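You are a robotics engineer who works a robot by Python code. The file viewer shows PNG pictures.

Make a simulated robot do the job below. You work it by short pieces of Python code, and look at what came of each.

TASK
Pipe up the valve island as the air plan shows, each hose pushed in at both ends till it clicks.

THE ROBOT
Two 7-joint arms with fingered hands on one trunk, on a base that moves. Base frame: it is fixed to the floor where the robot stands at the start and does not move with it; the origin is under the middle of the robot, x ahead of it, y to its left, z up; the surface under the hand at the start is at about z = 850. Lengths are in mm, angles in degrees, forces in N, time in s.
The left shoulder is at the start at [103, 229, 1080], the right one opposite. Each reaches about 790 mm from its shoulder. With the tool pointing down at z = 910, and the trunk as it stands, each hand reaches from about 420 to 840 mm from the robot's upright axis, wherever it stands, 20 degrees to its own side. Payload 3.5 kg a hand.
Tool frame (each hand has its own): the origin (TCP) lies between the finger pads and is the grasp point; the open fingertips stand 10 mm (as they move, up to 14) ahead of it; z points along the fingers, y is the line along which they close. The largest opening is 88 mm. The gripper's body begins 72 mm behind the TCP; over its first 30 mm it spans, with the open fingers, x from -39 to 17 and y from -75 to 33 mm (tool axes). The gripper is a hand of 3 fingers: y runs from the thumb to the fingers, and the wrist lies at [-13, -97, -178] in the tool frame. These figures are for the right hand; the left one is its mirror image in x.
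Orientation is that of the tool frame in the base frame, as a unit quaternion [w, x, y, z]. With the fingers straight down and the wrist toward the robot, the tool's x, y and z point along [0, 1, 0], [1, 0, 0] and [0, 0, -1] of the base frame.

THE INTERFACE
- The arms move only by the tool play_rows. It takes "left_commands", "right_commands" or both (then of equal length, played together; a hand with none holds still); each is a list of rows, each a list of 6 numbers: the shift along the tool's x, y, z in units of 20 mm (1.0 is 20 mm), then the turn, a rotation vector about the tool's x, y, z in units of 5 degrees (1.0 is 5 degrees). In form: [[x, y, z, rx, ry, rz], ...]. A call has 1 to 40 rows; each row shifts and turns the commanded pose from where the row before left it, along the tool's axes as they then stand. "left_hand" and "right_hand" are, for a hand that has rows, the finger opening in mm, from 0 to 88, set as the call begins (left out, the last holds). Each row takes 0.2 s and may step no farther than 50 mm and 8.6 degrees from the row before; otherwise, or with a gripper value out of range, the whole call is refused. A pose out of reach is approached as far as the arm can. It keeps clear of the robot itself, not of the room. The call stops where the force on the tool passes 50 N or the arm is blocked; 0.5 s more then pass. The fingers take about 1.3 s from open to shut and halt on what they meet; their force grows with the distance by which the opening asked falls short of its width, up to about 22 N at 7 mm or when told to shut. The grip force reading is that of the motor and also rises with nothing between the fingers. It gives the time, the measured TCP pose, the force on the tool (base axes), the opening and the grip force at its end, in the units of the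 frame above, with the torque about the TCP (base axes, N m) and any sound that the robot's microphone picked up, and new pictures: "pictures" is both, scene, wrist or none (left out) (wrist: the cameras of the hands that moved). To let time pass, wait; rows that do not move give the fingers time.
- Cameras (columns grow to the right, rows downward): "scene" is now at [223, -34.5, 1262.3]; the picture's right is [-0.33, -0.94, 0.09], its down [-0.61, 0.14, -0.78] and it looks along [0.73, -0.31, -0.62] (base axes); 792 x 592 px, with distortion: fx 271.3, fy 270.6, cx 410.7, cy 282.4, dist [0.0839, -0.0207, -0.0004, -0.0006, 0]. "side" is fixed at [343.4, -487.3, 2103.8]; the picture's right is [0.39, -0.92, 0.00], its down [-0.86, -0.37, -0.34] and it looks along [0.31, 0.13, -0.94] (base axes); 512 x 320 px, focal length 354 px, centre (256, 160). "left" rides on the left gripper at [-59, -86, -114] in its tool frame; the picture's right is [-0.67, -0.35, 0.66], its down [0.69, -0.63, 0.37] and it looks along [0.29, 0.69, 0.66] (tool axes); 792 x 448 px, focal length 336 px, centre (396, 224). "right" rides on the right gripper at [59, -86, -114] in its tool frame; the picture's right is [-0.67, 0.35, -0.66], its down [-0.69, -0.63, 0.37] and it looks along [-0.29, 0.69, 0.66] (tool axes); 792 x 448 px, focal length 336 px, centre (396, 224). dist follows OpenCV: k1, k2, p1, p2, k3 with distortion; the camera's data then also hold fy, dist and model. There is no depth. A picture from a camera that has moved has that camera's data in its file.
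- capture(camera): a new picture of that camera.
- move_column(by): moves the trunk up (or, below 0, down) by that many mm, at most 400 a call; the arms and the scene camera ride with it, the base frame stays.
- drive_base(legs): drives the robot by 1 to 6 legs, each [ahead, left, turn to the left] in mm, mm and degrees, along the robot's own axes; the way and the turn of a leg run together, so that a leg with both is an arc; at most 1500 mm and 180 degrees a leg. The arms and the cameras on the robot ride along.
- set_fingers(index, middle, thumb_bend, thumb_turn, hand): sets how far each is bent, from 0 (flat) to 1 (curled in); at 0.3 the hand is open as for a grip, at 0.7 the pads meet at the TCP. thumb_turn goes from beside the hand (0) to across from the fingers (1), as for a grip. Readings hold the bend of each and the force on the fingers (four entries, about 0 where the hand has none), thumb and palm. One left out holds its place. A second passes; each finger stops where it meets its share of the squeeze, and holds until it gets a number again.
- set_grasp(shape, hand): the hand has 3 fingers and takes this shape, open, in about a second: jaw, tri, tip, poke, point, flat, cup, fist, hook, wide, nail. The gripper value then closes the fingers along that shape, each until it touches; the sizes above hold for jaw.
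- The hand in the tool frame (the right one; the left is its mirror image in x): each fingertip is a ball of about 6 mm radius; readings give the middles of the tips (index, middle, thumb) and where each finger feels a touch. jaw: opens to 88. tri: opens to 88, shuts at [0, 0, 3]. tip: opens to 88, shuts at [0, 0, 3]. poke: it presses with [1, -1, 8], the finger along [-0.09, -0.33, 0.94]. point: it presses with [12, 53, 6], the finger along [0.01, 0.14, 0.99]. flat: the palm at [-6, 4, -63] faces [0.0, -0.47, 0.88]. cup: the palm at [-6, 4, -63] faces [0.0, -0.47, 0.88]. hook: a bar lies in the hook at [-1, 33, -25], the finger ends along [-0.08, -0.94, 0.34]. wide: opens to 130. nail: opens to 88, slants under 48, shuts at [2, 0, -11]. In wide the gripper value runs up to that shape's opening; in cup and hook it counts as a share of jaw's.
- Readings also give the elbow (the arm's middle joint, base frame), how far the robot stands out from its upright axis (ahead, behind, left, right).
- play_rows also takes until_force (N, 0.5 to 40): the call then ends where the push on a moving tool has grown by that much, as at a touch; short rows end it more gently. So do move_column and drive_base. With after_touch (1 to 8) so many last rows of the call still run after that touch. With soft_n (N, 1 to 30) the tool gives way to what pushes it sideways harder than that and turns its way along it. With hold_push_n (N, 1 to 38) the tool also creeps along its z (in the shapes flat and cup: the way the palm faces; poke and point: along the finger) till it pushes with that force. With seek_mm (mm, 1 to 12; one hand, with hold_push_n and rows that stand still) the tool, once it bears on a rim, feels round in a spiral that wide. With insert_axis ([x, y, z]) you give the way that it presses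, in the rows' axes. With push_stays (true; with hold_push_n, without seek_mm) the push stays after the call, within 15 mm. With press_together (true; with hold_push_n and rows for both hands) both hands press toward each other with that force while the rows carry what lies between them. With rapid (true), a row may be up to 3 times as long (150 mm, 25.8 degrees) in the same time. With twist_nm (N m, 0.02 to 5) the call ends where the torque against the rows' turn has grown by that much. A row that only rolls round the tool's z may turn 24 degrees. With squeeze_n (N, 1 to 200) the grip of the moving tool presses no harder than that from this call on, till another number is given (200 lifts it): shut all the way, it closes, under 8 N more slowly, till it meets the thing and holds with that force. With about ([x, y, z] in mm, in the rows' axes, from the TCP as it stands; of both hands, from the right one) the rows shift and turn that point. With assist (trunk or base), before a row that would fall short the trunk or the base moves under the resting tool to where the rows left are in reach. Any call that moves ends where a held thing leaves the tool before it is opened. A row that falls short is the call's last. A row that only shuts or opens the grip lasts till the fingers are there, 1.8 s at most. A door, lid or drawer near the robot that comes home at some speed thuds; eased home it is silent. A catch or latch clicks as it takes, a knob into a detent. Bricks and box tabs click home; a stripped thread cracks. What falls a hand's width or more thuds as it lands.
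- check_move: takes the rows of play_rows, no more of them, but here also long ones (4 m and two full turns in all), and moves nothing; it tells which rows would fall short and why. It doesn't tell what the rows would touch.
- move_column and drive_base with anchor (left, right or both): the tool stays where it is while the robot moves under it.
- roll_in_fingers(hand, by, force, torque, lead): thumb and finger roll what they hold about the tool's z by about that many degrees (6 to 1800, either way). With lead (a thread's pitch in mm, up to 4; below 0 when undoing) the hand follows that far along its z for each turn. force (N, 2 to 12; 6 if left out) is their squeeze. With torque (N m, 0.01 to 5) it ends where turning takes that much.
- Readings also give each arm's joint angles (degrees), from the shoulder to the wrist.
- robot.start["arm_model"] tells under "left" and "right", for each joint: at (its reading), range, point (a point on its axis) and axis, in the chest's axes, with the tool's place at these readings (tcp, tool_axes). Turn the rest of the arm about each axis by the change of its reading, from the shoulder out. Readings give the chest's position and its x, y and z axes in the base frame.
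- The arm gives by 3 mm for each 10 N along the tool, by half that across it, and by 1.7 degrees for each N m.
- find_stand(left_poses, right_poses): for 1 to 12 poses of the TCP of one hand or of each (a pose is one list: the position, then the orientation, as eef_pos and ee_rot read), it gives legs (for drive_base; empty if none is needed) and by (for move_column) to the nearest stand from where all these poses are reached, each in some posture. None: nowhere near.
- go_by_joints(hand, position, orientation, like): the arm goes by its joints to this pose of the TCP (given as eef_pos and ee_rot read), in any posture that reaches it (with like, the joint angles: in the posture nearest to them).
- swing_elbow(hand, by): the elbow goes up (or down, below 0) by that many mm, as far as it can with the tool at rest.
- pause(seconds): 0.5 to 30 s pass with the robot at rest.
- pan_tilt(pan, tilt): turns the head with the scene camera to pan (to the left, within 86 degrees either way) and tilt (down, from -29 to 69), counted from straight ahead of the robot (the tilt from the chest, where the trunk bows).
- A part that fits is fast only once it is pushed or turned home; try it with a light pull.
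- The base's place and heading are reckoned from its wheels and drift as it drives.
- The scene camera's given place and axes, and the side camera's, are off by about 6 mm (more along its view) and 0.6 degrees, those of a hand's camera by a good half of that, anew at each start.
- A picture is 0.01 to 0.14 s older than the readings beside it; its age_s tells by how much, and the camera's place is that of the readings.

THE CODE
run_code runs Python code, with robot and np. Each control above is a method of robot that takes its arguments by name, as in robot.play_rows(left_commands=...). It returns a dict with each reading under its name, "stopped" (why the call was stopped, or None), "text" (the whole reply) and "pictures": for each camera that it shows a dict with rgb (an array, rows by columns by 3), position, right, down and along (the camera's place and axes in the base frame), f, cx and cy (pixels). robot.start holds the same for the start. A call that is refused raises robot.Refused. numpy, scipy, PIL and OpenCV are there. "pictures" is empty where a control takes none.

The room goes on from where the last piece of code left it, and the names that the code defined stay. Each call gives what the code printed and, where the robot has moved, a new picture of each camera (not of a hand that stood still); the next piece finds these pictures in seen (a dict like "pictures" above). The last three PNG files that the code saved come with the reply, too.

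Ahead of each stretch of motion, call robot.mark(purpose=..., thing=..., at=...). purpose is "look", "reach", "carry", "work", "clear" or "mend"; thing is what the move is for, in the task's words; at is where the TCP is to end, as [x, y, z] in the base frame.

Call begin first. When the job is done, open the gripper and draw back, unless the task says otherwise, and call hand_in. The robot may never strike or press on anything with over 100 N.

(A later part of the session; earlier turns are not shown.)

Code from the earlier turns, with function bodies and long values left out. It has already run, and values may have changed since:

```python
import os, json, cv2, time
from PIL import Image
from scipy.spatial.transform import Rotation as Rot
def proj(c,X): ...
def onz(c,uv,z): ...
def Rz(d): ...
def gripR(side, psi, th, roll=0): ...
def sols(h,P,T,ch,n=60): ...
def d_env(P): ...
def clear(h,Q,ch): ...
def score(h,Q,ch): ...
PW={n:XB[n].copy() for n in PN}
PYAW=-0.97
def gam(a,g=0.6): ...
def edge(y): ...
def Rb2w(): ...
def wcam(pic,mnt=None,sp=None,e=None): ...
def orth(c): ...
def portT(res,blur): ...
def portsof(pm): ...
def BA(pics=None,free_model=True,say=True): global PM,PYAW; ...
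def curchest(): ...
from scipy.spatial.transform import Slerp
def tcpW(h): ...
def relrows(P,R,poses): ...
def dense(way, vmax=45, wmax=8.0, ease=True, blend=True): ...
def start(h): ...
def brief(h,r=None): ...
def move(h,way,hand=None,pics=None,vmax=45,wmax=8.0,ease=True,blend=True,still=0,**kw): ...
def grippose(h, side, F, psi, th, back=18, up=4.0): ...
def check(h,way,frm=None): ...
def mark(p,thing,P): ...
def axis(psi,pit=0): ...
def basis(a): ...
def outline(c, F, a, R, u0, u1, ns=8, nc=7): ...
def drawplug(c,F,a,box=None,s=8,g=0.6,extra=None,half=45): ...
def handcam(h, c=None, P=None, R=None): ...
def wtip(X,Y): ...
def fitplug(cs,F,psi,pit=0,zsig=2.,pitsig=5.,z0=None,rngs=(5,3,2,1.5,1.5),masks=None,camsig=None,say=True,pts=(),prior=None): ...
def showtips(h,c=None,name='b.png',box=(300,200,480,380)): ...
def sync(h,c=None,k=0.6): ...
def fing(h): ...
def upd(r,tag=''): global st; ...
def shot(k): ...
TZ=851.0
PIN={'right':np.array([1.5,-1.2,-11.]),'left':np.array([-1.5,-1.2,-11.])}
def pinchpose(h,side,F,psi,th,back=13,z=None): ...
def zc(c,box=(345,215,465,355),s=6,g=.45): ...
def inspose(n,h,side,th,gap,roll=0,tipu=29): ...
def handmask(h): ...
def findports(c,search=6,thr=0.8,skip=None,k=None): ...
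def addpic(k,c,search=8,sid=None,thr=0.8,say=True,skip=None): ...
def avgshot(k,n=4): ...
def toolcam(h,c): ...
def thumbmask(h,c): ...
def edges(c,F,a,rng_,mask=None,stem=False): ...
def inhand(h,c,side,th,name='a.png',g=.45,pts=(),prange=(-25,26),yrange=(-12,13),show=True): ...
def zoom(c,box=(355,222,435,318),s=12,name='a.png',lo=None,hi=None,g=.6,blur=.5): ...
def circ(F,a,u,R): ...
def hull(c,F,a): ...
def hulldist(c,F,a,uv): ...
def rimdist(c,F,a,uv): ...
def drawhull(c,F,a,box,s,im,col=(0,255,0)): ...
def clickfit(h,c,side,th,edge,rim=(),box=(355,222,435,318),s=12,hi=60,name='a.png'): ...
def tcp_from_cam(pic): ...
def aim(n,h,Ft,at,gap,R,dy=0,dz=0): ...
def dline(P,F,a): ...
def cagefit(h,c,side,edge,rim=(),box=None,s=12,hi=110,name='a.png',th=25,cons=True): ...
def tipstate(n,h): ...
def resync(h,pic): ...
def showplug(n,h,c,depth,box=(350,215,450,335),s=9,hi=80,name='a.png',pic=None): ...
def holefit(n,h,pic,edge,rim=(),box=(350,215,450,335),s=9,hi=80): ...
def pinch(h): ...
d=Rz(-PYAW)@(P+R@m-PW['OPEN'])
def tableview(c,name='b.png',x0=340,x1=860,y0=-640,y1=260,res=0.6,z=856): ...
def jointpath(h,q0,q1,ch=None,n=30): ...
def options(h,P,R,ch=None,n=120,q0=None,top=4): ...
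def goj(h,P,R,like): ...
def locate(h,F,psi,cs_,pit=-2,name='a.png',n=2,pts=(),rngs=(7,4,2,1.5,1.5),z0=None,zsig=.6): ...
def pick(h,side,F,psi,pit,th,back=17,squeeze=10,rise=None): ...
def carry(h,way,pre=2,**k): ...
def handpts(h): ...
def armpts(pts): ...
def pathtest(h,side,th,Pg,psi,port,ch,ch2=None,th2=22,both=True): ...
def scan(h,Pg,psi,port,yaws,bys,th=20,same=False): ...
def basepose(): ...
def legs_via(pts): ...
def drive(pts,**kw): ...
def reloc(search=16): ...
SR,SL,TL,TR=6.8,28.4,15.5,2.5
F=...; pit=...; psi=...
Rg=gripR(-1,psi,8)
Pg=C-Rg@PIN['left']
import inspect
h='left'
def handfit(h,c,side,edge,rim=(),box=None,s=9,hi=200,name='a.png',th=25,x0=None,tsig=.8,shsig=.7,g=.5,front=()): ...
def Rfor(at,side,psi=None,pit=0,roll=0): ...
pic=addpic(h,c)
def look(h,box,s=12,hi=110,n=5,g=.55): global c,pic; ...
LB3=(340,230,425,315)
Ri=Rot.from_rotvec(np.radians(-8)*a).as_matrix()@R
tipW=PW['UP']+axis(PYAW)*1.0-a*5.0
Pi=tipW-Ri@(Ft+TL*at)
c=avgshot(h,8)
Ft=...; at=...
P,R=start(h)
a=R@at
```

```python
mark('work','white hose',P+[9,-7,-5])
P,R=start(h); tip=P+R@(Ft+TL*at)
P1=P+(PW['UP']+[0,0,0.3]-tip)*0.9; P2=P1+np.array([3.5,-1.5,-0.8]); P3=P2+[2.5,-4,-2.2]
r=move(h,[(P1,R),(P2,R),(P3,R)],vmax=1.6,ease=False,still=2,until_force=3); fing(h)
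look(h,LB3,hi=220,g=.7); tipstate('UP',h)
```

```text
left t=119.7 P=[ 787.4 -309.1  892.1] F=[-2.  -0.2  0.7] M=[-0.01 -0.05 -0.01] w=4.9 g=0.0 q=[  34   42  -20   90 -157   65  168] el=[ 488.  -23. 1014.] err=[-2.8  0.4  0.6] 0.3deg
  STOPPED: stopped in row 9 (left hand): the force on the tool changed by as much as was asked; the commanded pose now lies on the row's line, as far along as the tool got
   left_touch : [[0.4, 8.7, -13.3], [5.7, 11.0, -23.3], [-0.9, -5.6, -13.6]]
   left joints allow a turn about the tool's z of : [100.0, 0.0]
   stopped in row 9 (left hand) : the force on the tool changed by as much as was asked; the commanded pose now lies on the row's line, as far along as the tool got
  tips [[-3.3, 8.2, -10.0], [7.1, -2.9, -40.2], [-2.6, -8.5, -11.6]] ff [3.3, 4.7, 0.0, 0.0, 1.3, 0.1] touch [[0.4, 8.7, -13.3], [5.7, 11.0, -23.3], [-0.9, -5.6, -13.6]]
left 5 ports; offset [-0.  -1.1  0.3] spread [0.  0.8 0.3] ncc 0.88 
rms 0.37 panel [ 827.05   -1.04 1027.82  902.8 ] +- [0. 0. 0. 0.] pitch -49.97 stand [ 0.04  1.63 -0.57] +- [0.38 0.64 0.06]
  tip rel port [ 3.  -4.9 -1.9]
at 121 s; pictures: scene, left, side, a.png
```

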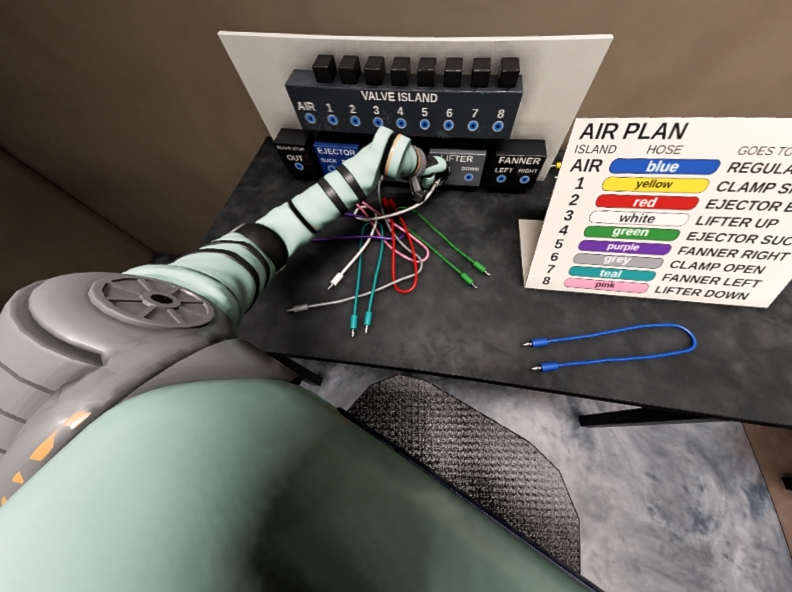

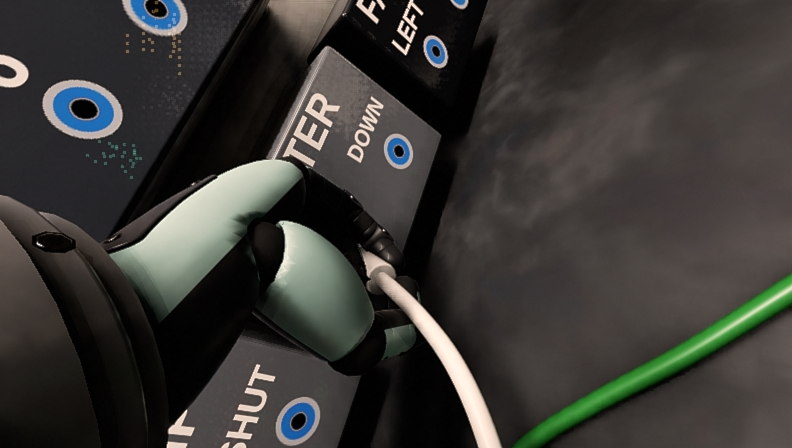

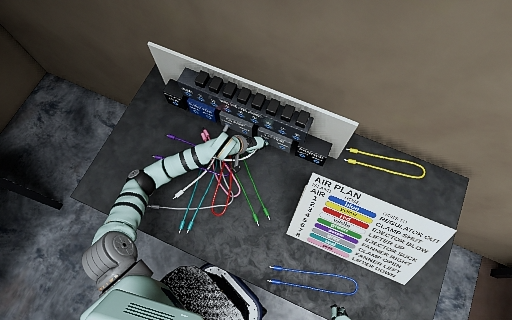

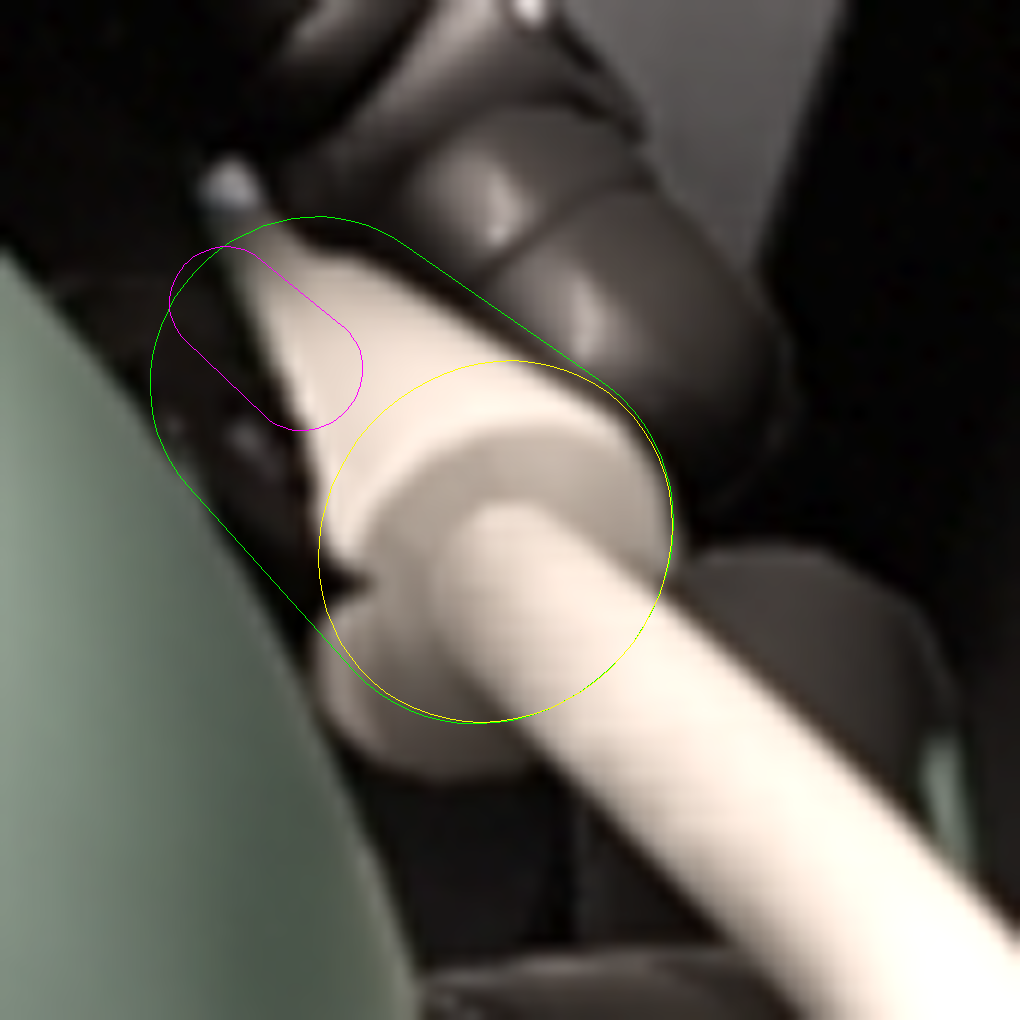

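```python
c=avgshot(h,8)
Ft,at=handfit(h,c,-1,[(300,250),(350,255),(420,292),(500,342),(590,400),(650,465),(672,540),(450,782),(370,755),(325,700)],[(360,540),(410,470),(470,435),(540,426),(610,440),(650,480),(670,545),(470,780),(390,765)],LB3,s=12,hi=220,x0=np.r_[gripR(-1,0,25)@[14,20,-12],-60,0,0,0],tsig=2,g=.7)
P,R=start(h); a=R@at; print('world axis',a, np.degrees(np.arctan2(a[1],a[0])),np.degrees(np.arcsin(a[2]))); tipstate('UP',h)
print(Rz(-PYAW)@(P+R@(Ft+TL*at)-PW['UP']))
cw=wcam(pic); im=zoom(c,LB3,12,None,hi=60,g=.6)
for rr in (3.5,8,11):
    pts=circ(PW['UP'],axis(PYAW),0,rr); cv2.polylines(im,[((proj(cw,pts)-LB3[:2])*12).astype(np.int32)],True,(0,255,255),1)
Image.fromarray(drawhull(cw,P+R@Ft,a,LB3,12,im)).save('b.png')
```

```text
front [12.8 22.3 -8.3] +- [0.7 0.7 0.7] yaw -59.3+-0.4 theta 32.2+-0.9 shift [-0.3 -0.1] tip [19.1 35.6 -3.3] +- [0.7 0.7 0.9]
  res [-0.8 -0.7 -0.2  1.6  3.4  0.9 -2.2 -1.   1.4  0.7 -1.9 -1.  -0.6 -0.6  0.6 -0.1 -2.  -1.3  1.1 -0.4 -0.1 -0.5  1.7 -0.6] touch along [18.3, 17.5, 31.1]
world axis [ 0.95 -0.29 -0.13] -17.223146909041873 -7.717971453114423
  tip rel port [-0.1 -3.2  0.4]
[ 0.55 -2.7   1.04]
at 123 s; pictures: a.png, b.png
```

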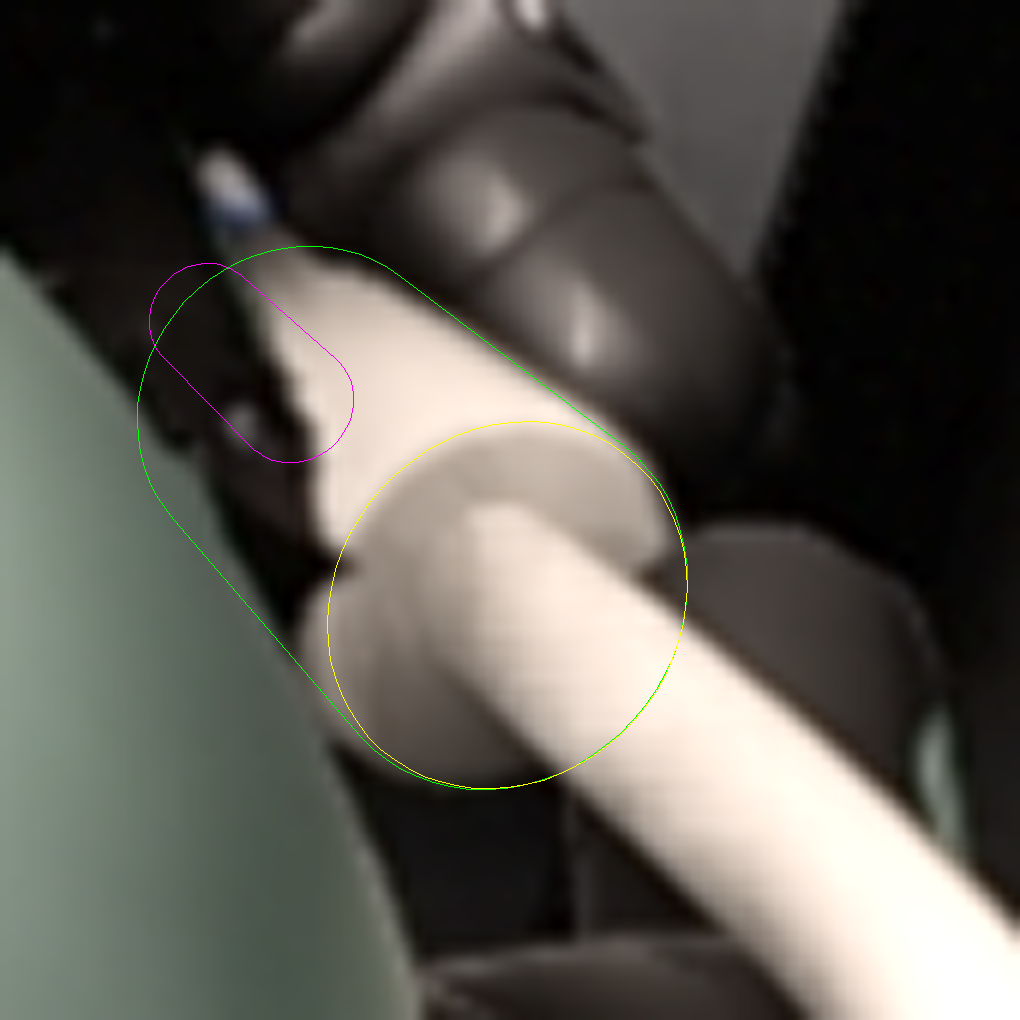

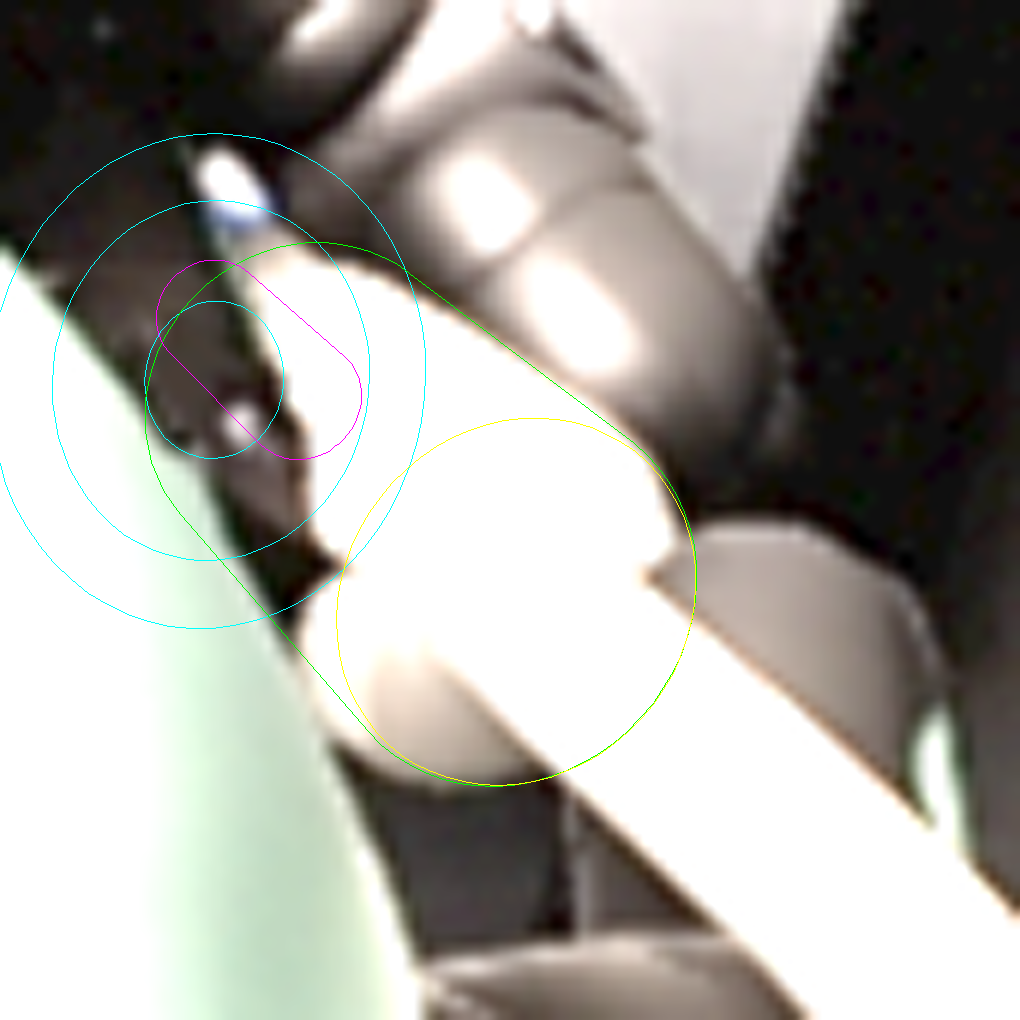

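```python
c=avgshot(h,12)
B4=(348,236,404,300)
_=zoom(c,B4,17,'a.png',hi=200,g=.5,blur=.3)
cs_=wcam(addpic('scene',avgshot('scene',6)))
box=(405,155,465,205); im=zoom(cs_,box,17,None,hi=200,g=.55,blur=.3); Image.fromarray(drawhull(cs_,P+R@Ft,a,box,17,im)).save('b.png')
print(proj(cs_,PW['UP']))
```

```text
scene 12 ports; offset [ 0.   0.7 -0.3] spread [0.  0.7 0.2] ncc 0.92 
[[440.69 175.83]]
at 123 s; pictures: a.png, b.png
```

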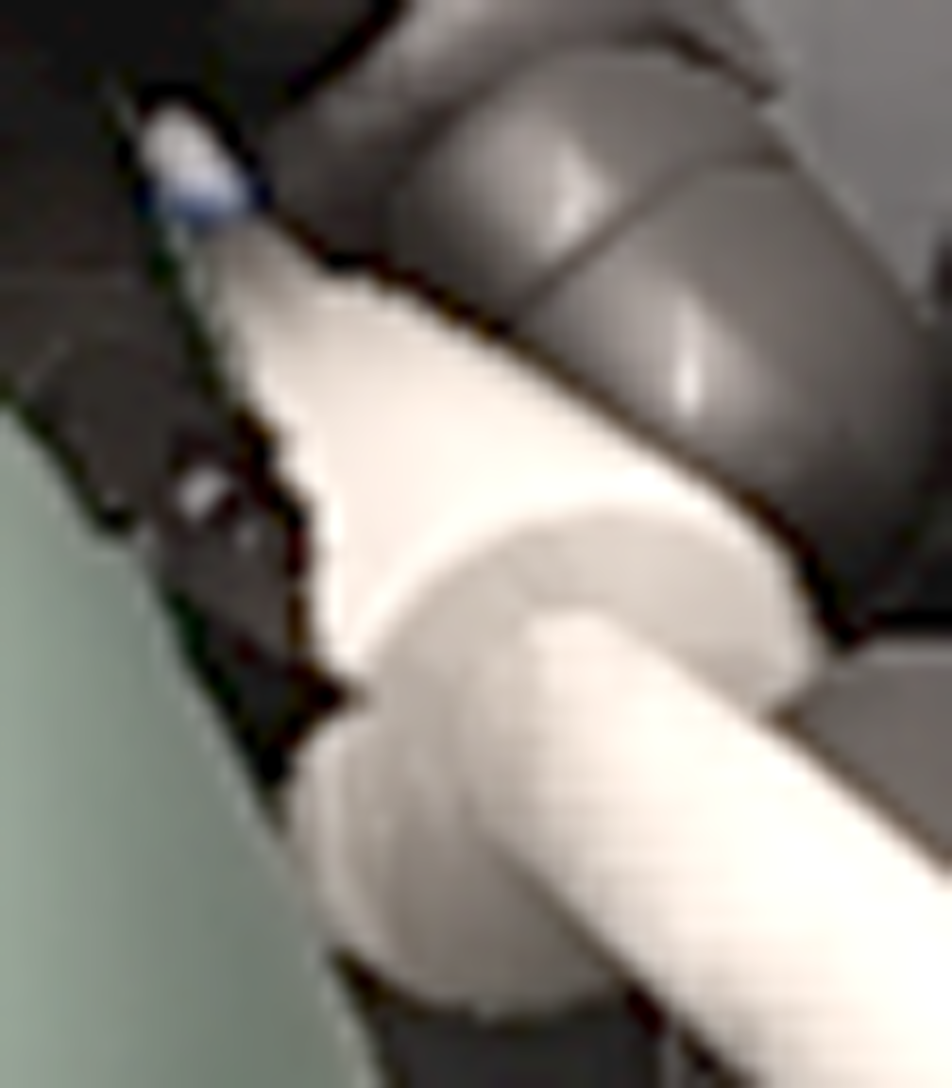

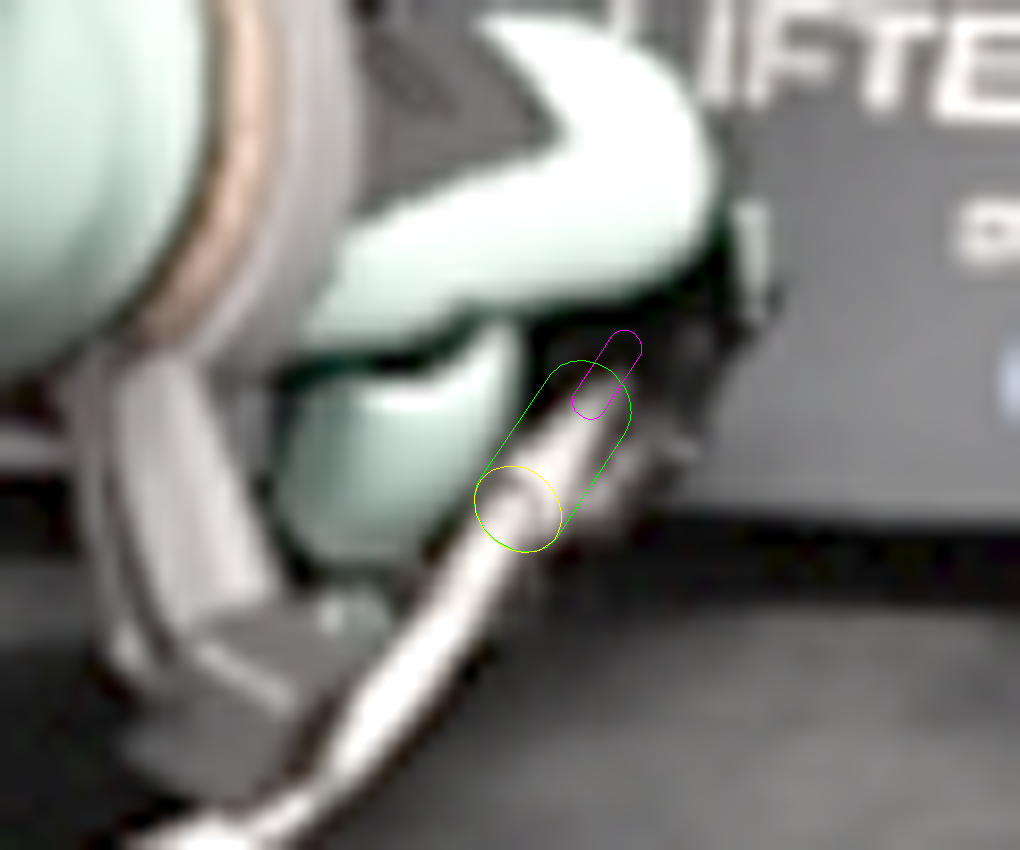

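```python
Ft,at=handfit(h,c,-1,[(205,238),(240,222),(520,335),(780,548),(345,955),(400,1000),(500,1020)],[(365,685),(420,592),(500,532),(600,507),(700,517),(770,562),(812,650),(342,800),(365,915),(430,998),(520,1018)],B4,s=17,hi=200,x0=np.r_[gripR(-1,0,25)@[14,20,-12],-60,0,0,0],tsig=2.5,g=.5)
P,R=start(h); a=R@at; print('world axis',a, np.degrees(np.arctan2(a[1],a[0])),np.degrees(np.arcsin(a[2]))); tipstate('UP',h)
print(Rz(-PYAW)@(P+R@(Ft+TL*at)-PW['UP']))
```

```text
front [ 11.   20.7 -11. ] +- [0.7 0.7 0.6] yaw -61.4+-0.4 theta 31.3+-0.7 shift [-0.1 -0. ] tip [17.  34.2 -6.4] +- [0.7 0.8 0.7]
  res [-0.6  0.1  0.6  1.3  2.9  1.9 -1.3 -1.2 -0.1  0.3  0.1  0.4 -0.  -2.  -1.8 -1.2  0.1 -1.4 -0.1 -0.  -0.4  0.8 -0.1] touch along [15.2, 14.2, 28.3]
world axis [ 0.94 -0.32 -0.11] -18.78888485397218 -6.158474753413116
  tip rel port [-3.1 -3.7  3. ]
[-2.45 -3.23  3.66]
at 123 s; pictures: a.png
```

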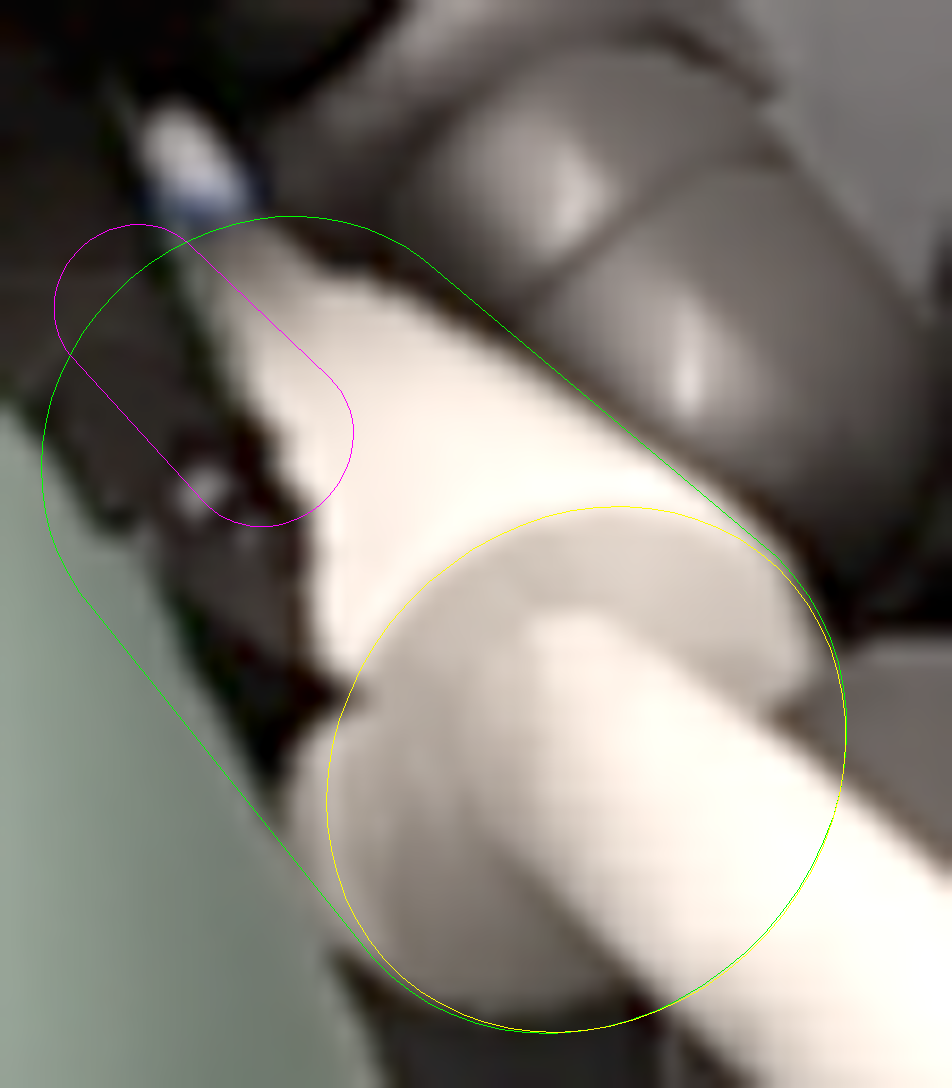

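```python
P,R=start(h)
R1=gripR(-1,22,28); C1=np.array([752,-335,TZ+13.]); P1=C1-R1@np.array([0,8,-12.])
print(P1,R1@at,P1+R1@(Ft+TL*at),check(h,[(P+[-15,-3,-3],R),(P1,R1)]))
mark('mend','white hose',P1)
Rm=Slerp([0,1],Rot.from_matrix([R,R1]))(.3).as_matrix()
r=move(h,[(P+[-16,-4,-5],Rm),(P1,R1)],vmax=14,wmax=5); fing(h)
R2=gripR(-1,-20,30); P2=np.array([752,-335,TZ+38.])-R2@PIN[h]
r=upd(robot.play_rows(left_commands=[[0]*6]*2,left_hand=44)); fing(h)
c=avgshot(h,2); Image.fromarray(gam(c['rgb'],.6)).save('a.png')
```

```text
[ 754.23 -325.47  853.4 ] [ 0.77 -0.63 -0.09] [ 778.16 -352.69  866.98] ('every row is in reach', 5)
left t=125.3 P=[ 754.5 -325.6  851.6] F=[0.3 1.4 0.3] M=[ 0.01  0.04 -0.04] w=4.4 g=0.1 q=[  37   47  -39   95 -164   60  157] el=[ 498.  -17. 1026.] err=[ 0.3 -0.2 -1.8] 0.3deg
   left_touch : [[-0.1, 8.5, -12.8], [6.8, 1.9, -24.5], [0.4, -4.3, -12.9]]
   left joints allow a turn about the tool's z of : [290.0, 0.0]
  tips [[-3.0, 8.2, -10.4], [6.9, -5.1, -40.0], [-1.3, -7.4, -12.1]] ff [4.5, 6.4, 0.0, 0.0, 2.4, 0.0] touch [[-0.1, 8.5, -12.8], [6.8, 1.9, -24.5], [0.4, -4.3, -12.9]]
  tips [[0.8, 28.5, -9.5], [8.6, -3.3, -39.0], [0.2, -29.2, -10.5]] ff [4.3, 0.0, 0.0, 0.0, 0.0, 0.0] touch [[-3.1, 27.7, -4.1], None, None]
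at 127 s; pictures: scene, left, side, a.png
```

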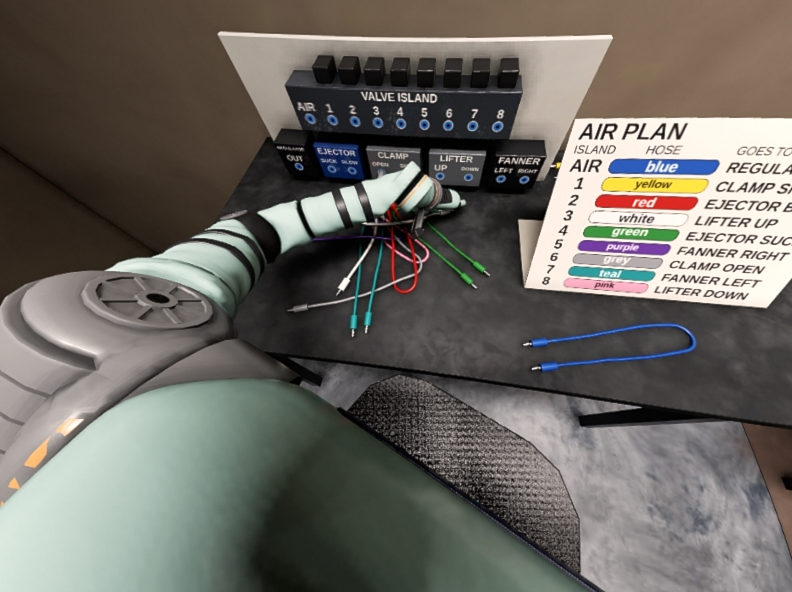

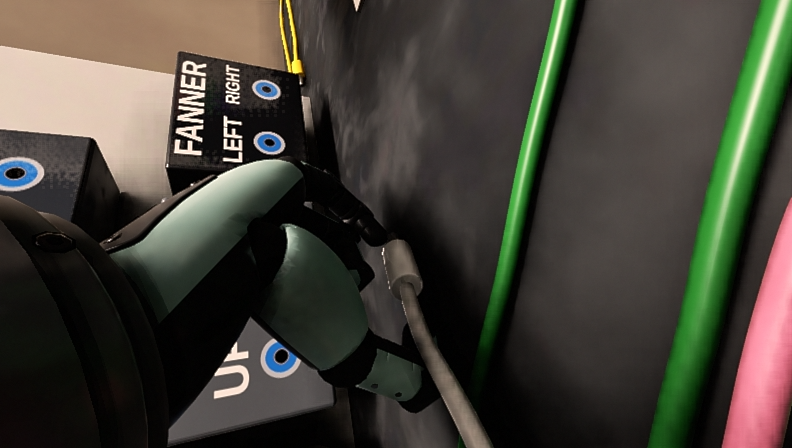

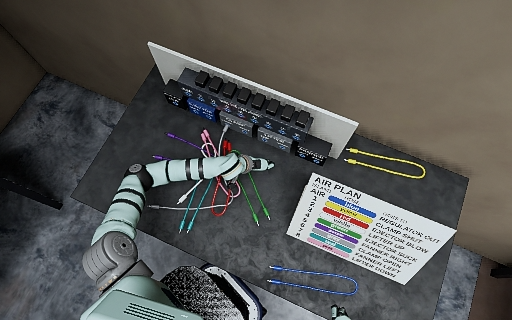

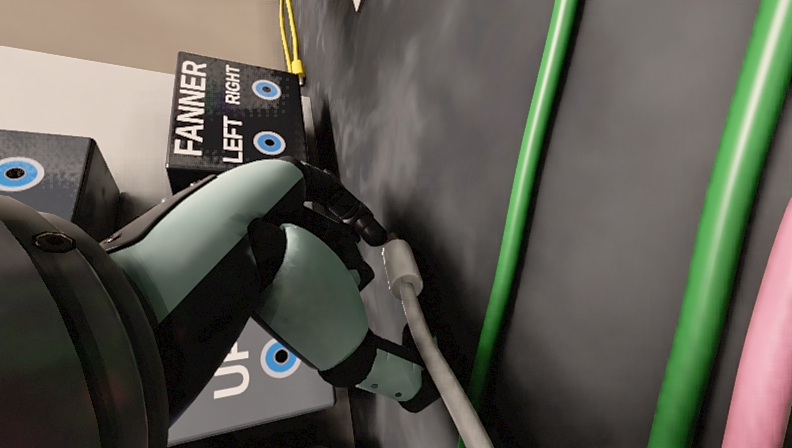

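```python
cw=handcam(h,c,*sync(h,c))
rear=onz(cw,np.array([[406,288.]]),TZ+7)[0]; fr=onz(cw,np.array([[395,249.]]),TZ+7)[0]; d=fr-rear; psi=np.degrees(np.arctan2(d[1],d[0])); print(rear,fr,psi)
F=rear+SL*axis(psi); F[2]=TZ+7
F,psi,pit=fitplug([cw],F,psi,-2,zsig=.8,z0=TZ+7)
Image.fromarray(drawplug(cw,F,axis(psi,pit),half=32)).save('a.png')
Pg,Rg=pinchpose(h,-1,F,psi,30,back=19,z=TZ+10)
print(check(h,[(Pg+[0,0,22],Rg),(Pg,Rg)]))
```

```text
Traceback (most recent call last):
  File "code97", line 2, in <module>
    rear=onz(cw,np.array([[406,288.]]),TZ+7)[0]; fr=onz(cw,np.array([[395,249.]]),TZ+7)[0]; d=fr-rear; psi=np.degrees(np.arctan2(d[1],d[0])); print(rear,fr,psi)
         ~~~^^^^^^^^^^^^^^^^^^^^^^^^^^^^^^^^
  File "code2", line 22, in onz
    d=ray(c,uv); return c['position']+d*(z-c['position'][2])/d[2]
  File "code2", line 14, in ray
    x=(uv[0]-c['cx'])/c['f']; y=(uv[1]-c['cy'])/c.get('fy',c['f'])
                                 ~~^^^
IndexError: index 1 is out of bounds for axis 0 with size 1
at 127 s; pictures: none, as the robot has not moved
```

```python
rear=onz(cw,[406,288.],TZ+7); fr=onz(cw,[395,249.],TZ+7); d=fr-rear; psi=np.degrees(np.arctan2(d[1],d[0])); print(rear,fr,psi)
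F=rear+SL*axis(psi); F[2]=TZ+7
F,psi,pit=fitplug([cw],F,psi,-2,zsig=.8,z0=TZ+7)
Image.fromarray(drawplug(cw,F,axis(psi,pit),half=32)).save('a.png')
Pg,Rg=pinchpose(h,-1,F,psi,30,back=19,z=TZ+10)
print(check(h,[(Pg+[0,0,22],Rg),(Pg,Rg)]))
```

```text
[ 750.82 -323.89  858.  ] [ 752.6  -343.61  858.  ] -84.84155980910978
plug [ 753.6 -349.   857.9] psi -74.9 pit -3.7 cam shifts [0.5 0.1]
('every row is in reach', 13)
at 127 s; pictures: scene, side, a.png
```

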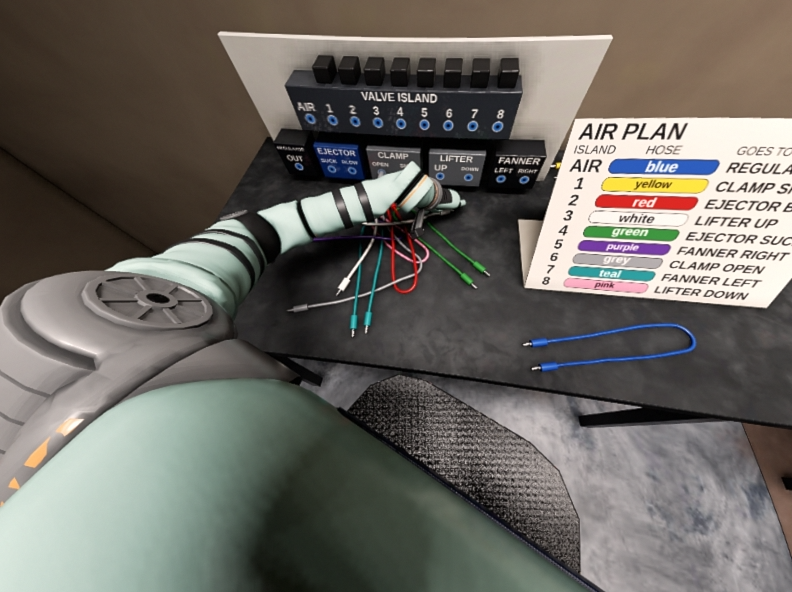

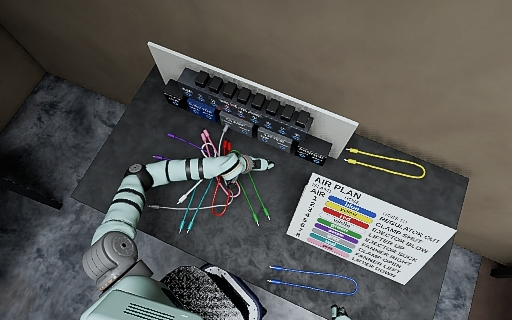

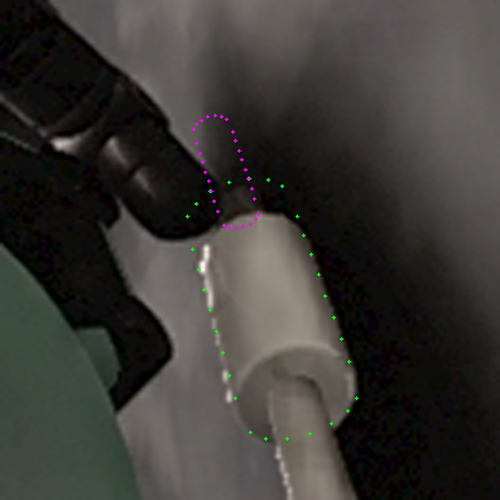

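```python
psi=-82; F=np.array([753,-348,TZ+7.])
Pg,Rg=pinchpose(h,-1,F,psi,30,back=19,z=TZ+10)
P,R=start(h)
print(check(h,[(P+[0,0,14],R),(Pg+[0,0,24],Rg)]))
Q,pts=sols(h,Pg,Rg,curchest()); Q=Q[Q[:,5]>0]; sc=score(h,Q,curchest()); print([(q.round(),np.round([a[0] for a in clear(h,q[None],curchest())])) for q in Q[np.argsort(-sc)[:2]]])
for ps in (0,-20,-40,-60,-82):
    Pq,Rq=pinchpose(h,-1,F,ps,30,back=19,z=TZ+34); HP=Pq+handpts(h)[:,:3]@Rq.T; print(ps,(d_env(HP)-handpts(h)[:,3]).min().round(), (Pq+Rq@[13,-97,-178]).round())
```

```text
('every row is in reach', 14)
[]
0 46.0 [ 663. -252. 1037.]
-20 46.0 [ 701. -227. 1037.]
-40 46.0 [ 746. -217. 1037.]
-60 34.0 [ 791. -222. 1037.]
-82 -14.0 [ 835. -246. 1037.]
at 127 s; pictures: scene, side
```

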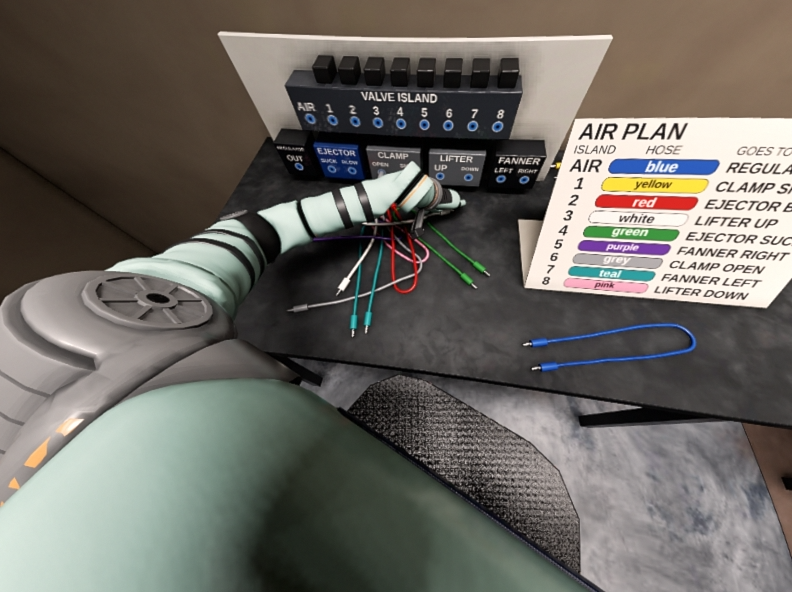

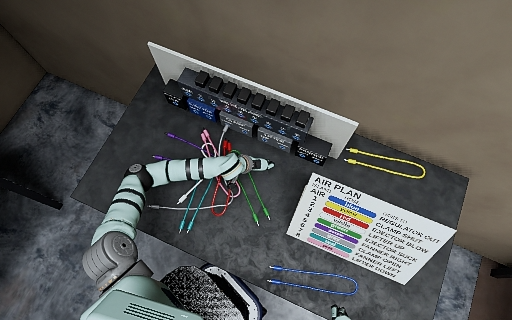

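```python
C=F-18*axis(-82)
def posC(h,side,C,psi,th,z):
    R=gripR(side,psi,th); return np.array([C[0],C[1],z])-R@PIN[h],R
for th in (25,32,38):
  for ps in (-40,-47,-54,-60):
    Pq,Rq=posC(h,-1,C,ps,th,TZ+7); Q,pts=sols(h,Pq,Rq,curchest(),40); Q=Q[Q[:,5]>0]
    if len(Q)==0: print(th,ps,'none'); continue
    sc=score(h,Q,curchest()); q=Q[sc.argmax()]; print(th,ps,(Pq+Rq@[13,-97,-178]).round(),q.round(),np.round([a[0] for a in clear(h,q[None],curchest())]))
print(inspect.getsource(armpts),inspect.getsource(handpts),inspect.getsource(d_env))
```

```text
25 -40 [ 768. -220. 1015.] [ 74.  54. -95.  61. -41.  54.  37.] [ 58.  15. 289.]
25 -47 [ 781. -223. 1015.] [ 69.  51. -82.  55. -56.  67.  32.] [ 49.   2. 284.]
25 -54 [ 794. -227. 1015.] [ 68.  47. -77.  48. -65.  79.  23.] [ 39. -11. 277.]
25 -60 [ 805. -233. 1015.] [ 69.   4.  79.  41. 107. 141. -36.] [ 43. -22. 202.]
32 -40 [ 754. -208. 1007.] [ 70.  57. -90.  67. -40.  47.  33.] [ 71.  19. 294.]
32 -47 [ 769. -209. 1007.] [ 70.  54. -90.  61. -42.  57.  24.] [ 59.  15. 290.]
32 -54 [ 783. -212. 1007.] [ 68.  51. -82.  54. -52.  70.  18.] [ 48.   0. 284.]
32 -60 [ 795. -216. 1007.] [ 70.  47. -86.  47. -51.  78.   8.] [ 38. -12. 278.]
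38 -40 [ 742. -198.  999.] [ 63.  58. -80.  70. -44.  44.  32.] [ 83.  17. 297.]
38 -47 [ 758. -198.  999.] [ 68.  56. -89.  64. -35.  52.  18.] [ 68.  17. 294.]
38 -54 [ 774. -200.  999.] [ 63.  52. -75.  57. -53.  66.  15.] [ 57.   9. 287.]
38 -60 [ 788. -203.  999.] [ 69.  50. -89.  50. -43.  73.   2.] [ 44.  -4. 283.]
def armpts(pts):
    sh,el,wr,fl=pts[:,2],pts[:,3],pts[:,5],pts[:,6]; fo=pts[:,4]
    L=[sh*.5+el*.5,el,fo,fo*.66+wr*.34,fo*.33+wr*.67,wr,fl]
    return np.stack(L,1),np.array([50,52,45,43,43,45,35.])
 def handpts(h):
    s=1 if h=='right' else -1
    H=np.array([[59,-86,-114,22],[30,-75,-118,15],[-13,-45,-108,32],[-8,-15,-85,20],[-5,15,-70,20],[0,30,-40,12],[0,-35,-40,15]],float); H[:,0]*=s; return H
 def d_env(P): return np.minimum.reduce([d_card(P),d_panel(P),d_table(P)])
at 127 s; pictures: none, as the robot has not moved
```

```python
Pq,Rq=posC(h,-1,C,-48,32,TZ+29); P,R=start(h)
Rm=Slerp([0,1],Rot.from_matrix([R,Rq]))(.08).as_matrix()
mark('reach','white hose',Pq-[0,0,22])
r=move(h,[(P+[0,0,15],Rm),(Pq,Rq)],hand=34,vmax=14,wmax=8); fing(h)
c=avgshot(h,3); cw=handcam(h,c,*sync(h,c)); Image.fromarray(drawplug(cw,F,axis(-82,-2),half=40)).save('a.png')
```

```text
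left t=129.3 P=[ 755.1 -337.1  870.7] F=[ 0.  -1.  -0.1] M=[ 0.01 -0.02  0.01] w=34.0 g=0.0 q=[ 53  50 -47  63 -87  76  36] el=[ 538.  -45. 1082.] err=[ 0.7 -0.9 -0.8] 0.3deg
   left joints allow a turn about the tool's z of : [180.0, -70.0]
  tips [[-0.6, 23.6, -10.8], [8.6, -3.3, -39.0], [-1.2, -22.3, -12.6]] ff [0.1, 0.0, 0.1, 0.1, 0.0, 0.0] touch None
at 129 s; pictures: scene, left, side, a.png
```

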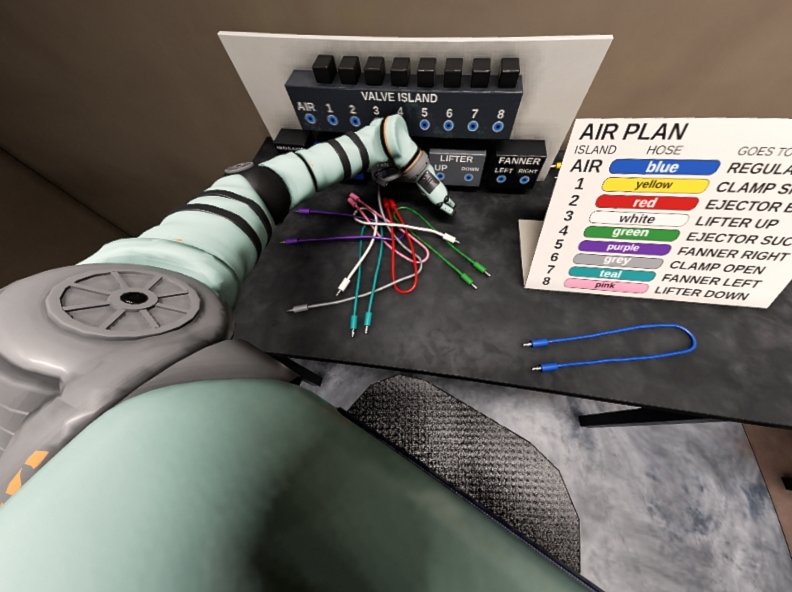

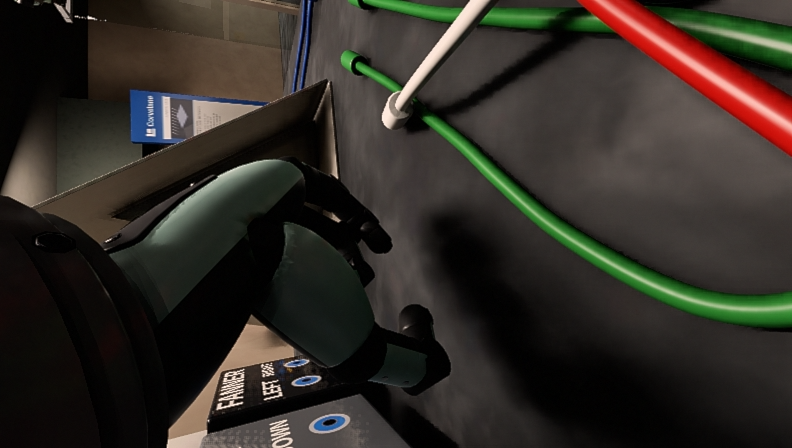

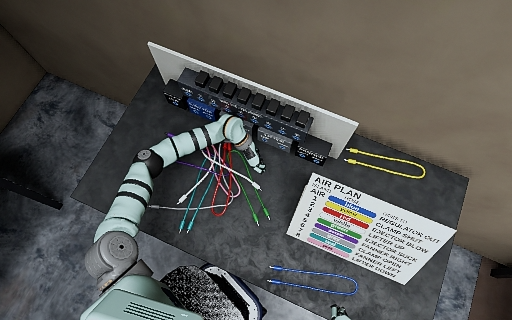

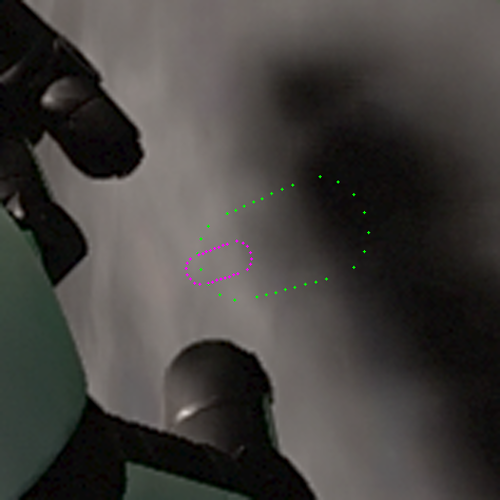

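```python
cs_=wcam(addpic('scene',avgshot('scene',6)))
tableview(cs_,'b.png',x0=400,x1=830,y0=-480,y1=90,res=0.45)
c=avgshot(h,4); cw=handcam(h,c,*sync(h,c))
_=zoom(c,(330,40,480,170),7,'a.png',hi=230)
```

```text
scene 10 ports; offset [ 0.   0.7 -0.2] spread [0.  0.4 0.1] ncc 0.92
at 129 s; pictures: b.png, a.png
```

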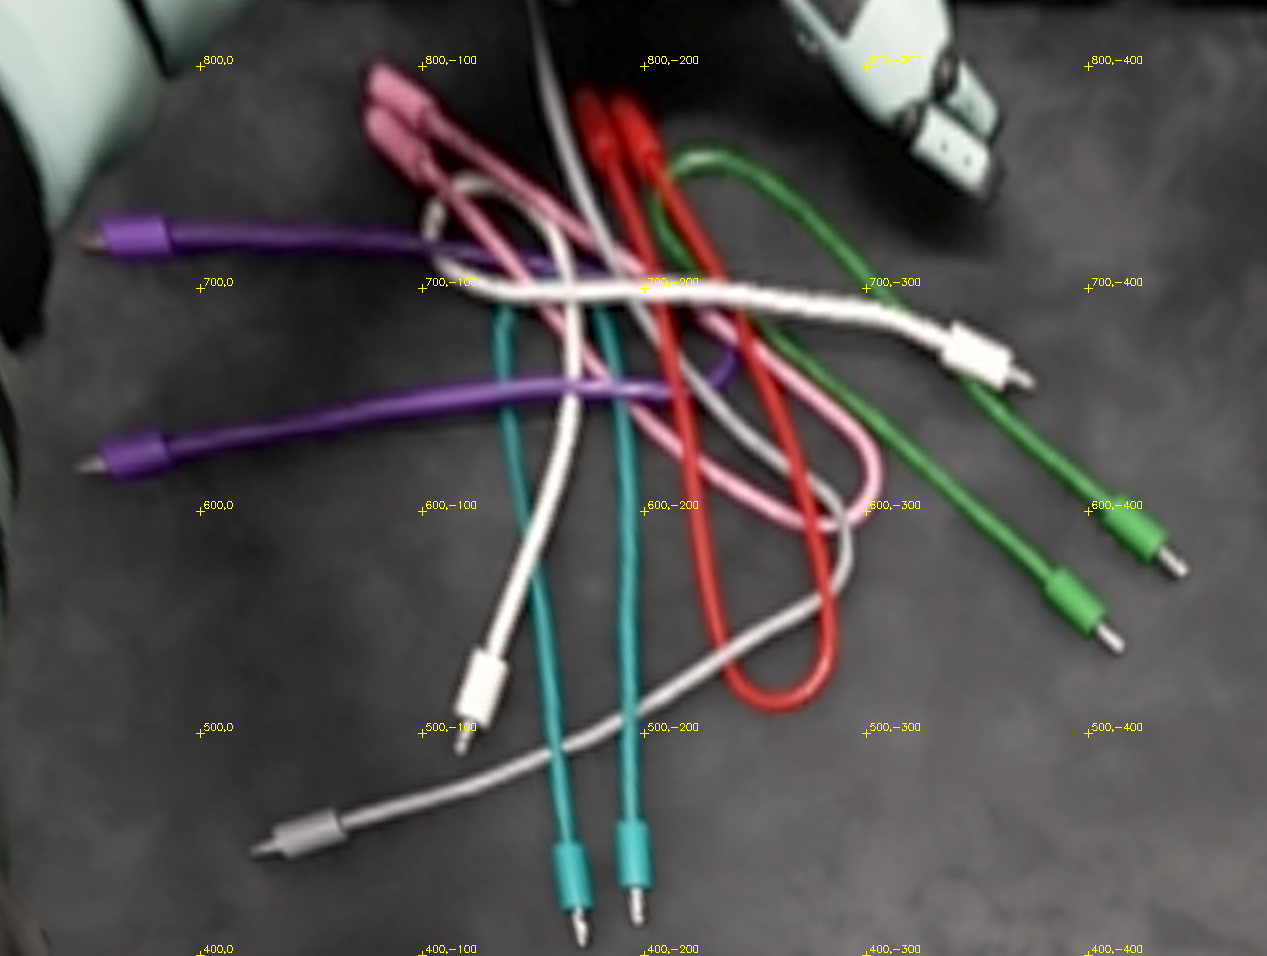

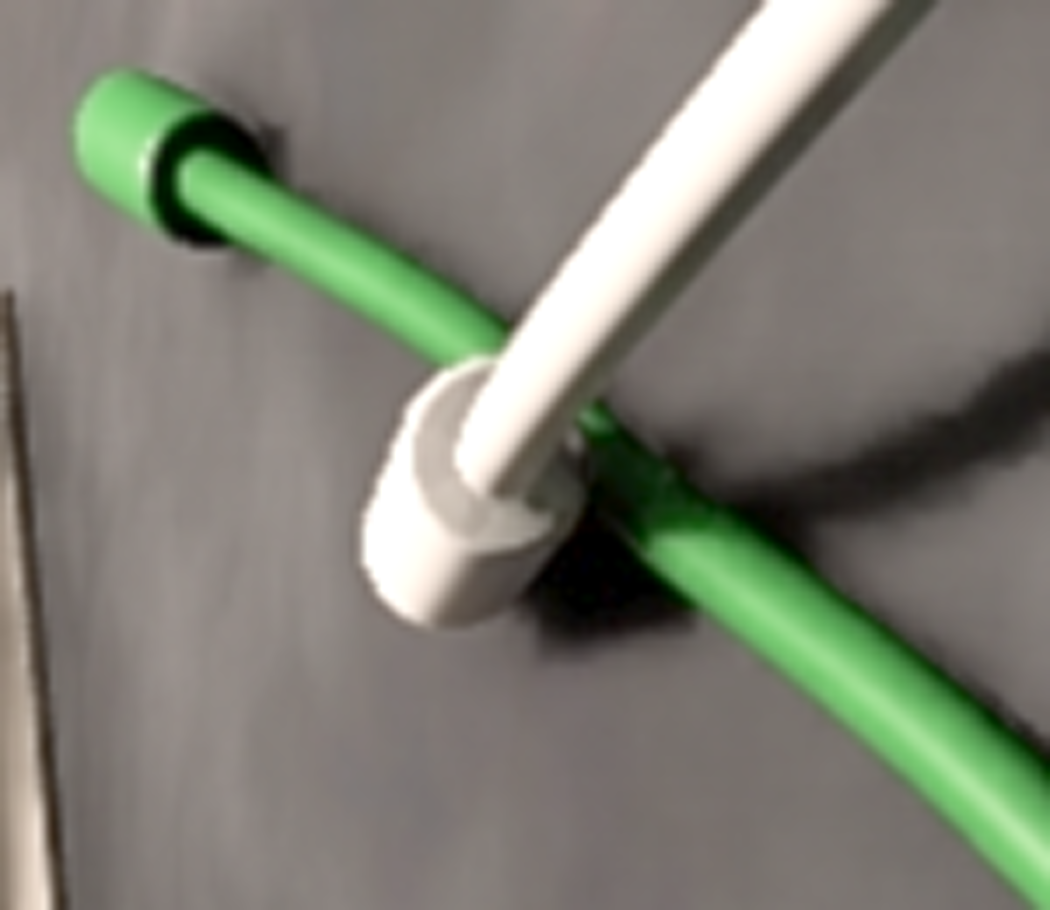

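```python
ur=np.array([330+500/7,40+450/7]); 
Image.fromarray(np.hstack([zoom(cs_,(432,220,472,256),14,None,hi=255,g=1)])).save('b.png')
print(proj(cs_,np.array([[672,-335,856.],[661,-364,856],[657,-376,856]])))
```

```text
[[443.26 236.89]
 [455.25 241.32]
 [460.32 242.99]]
at 129 s; pictures: b.png
```

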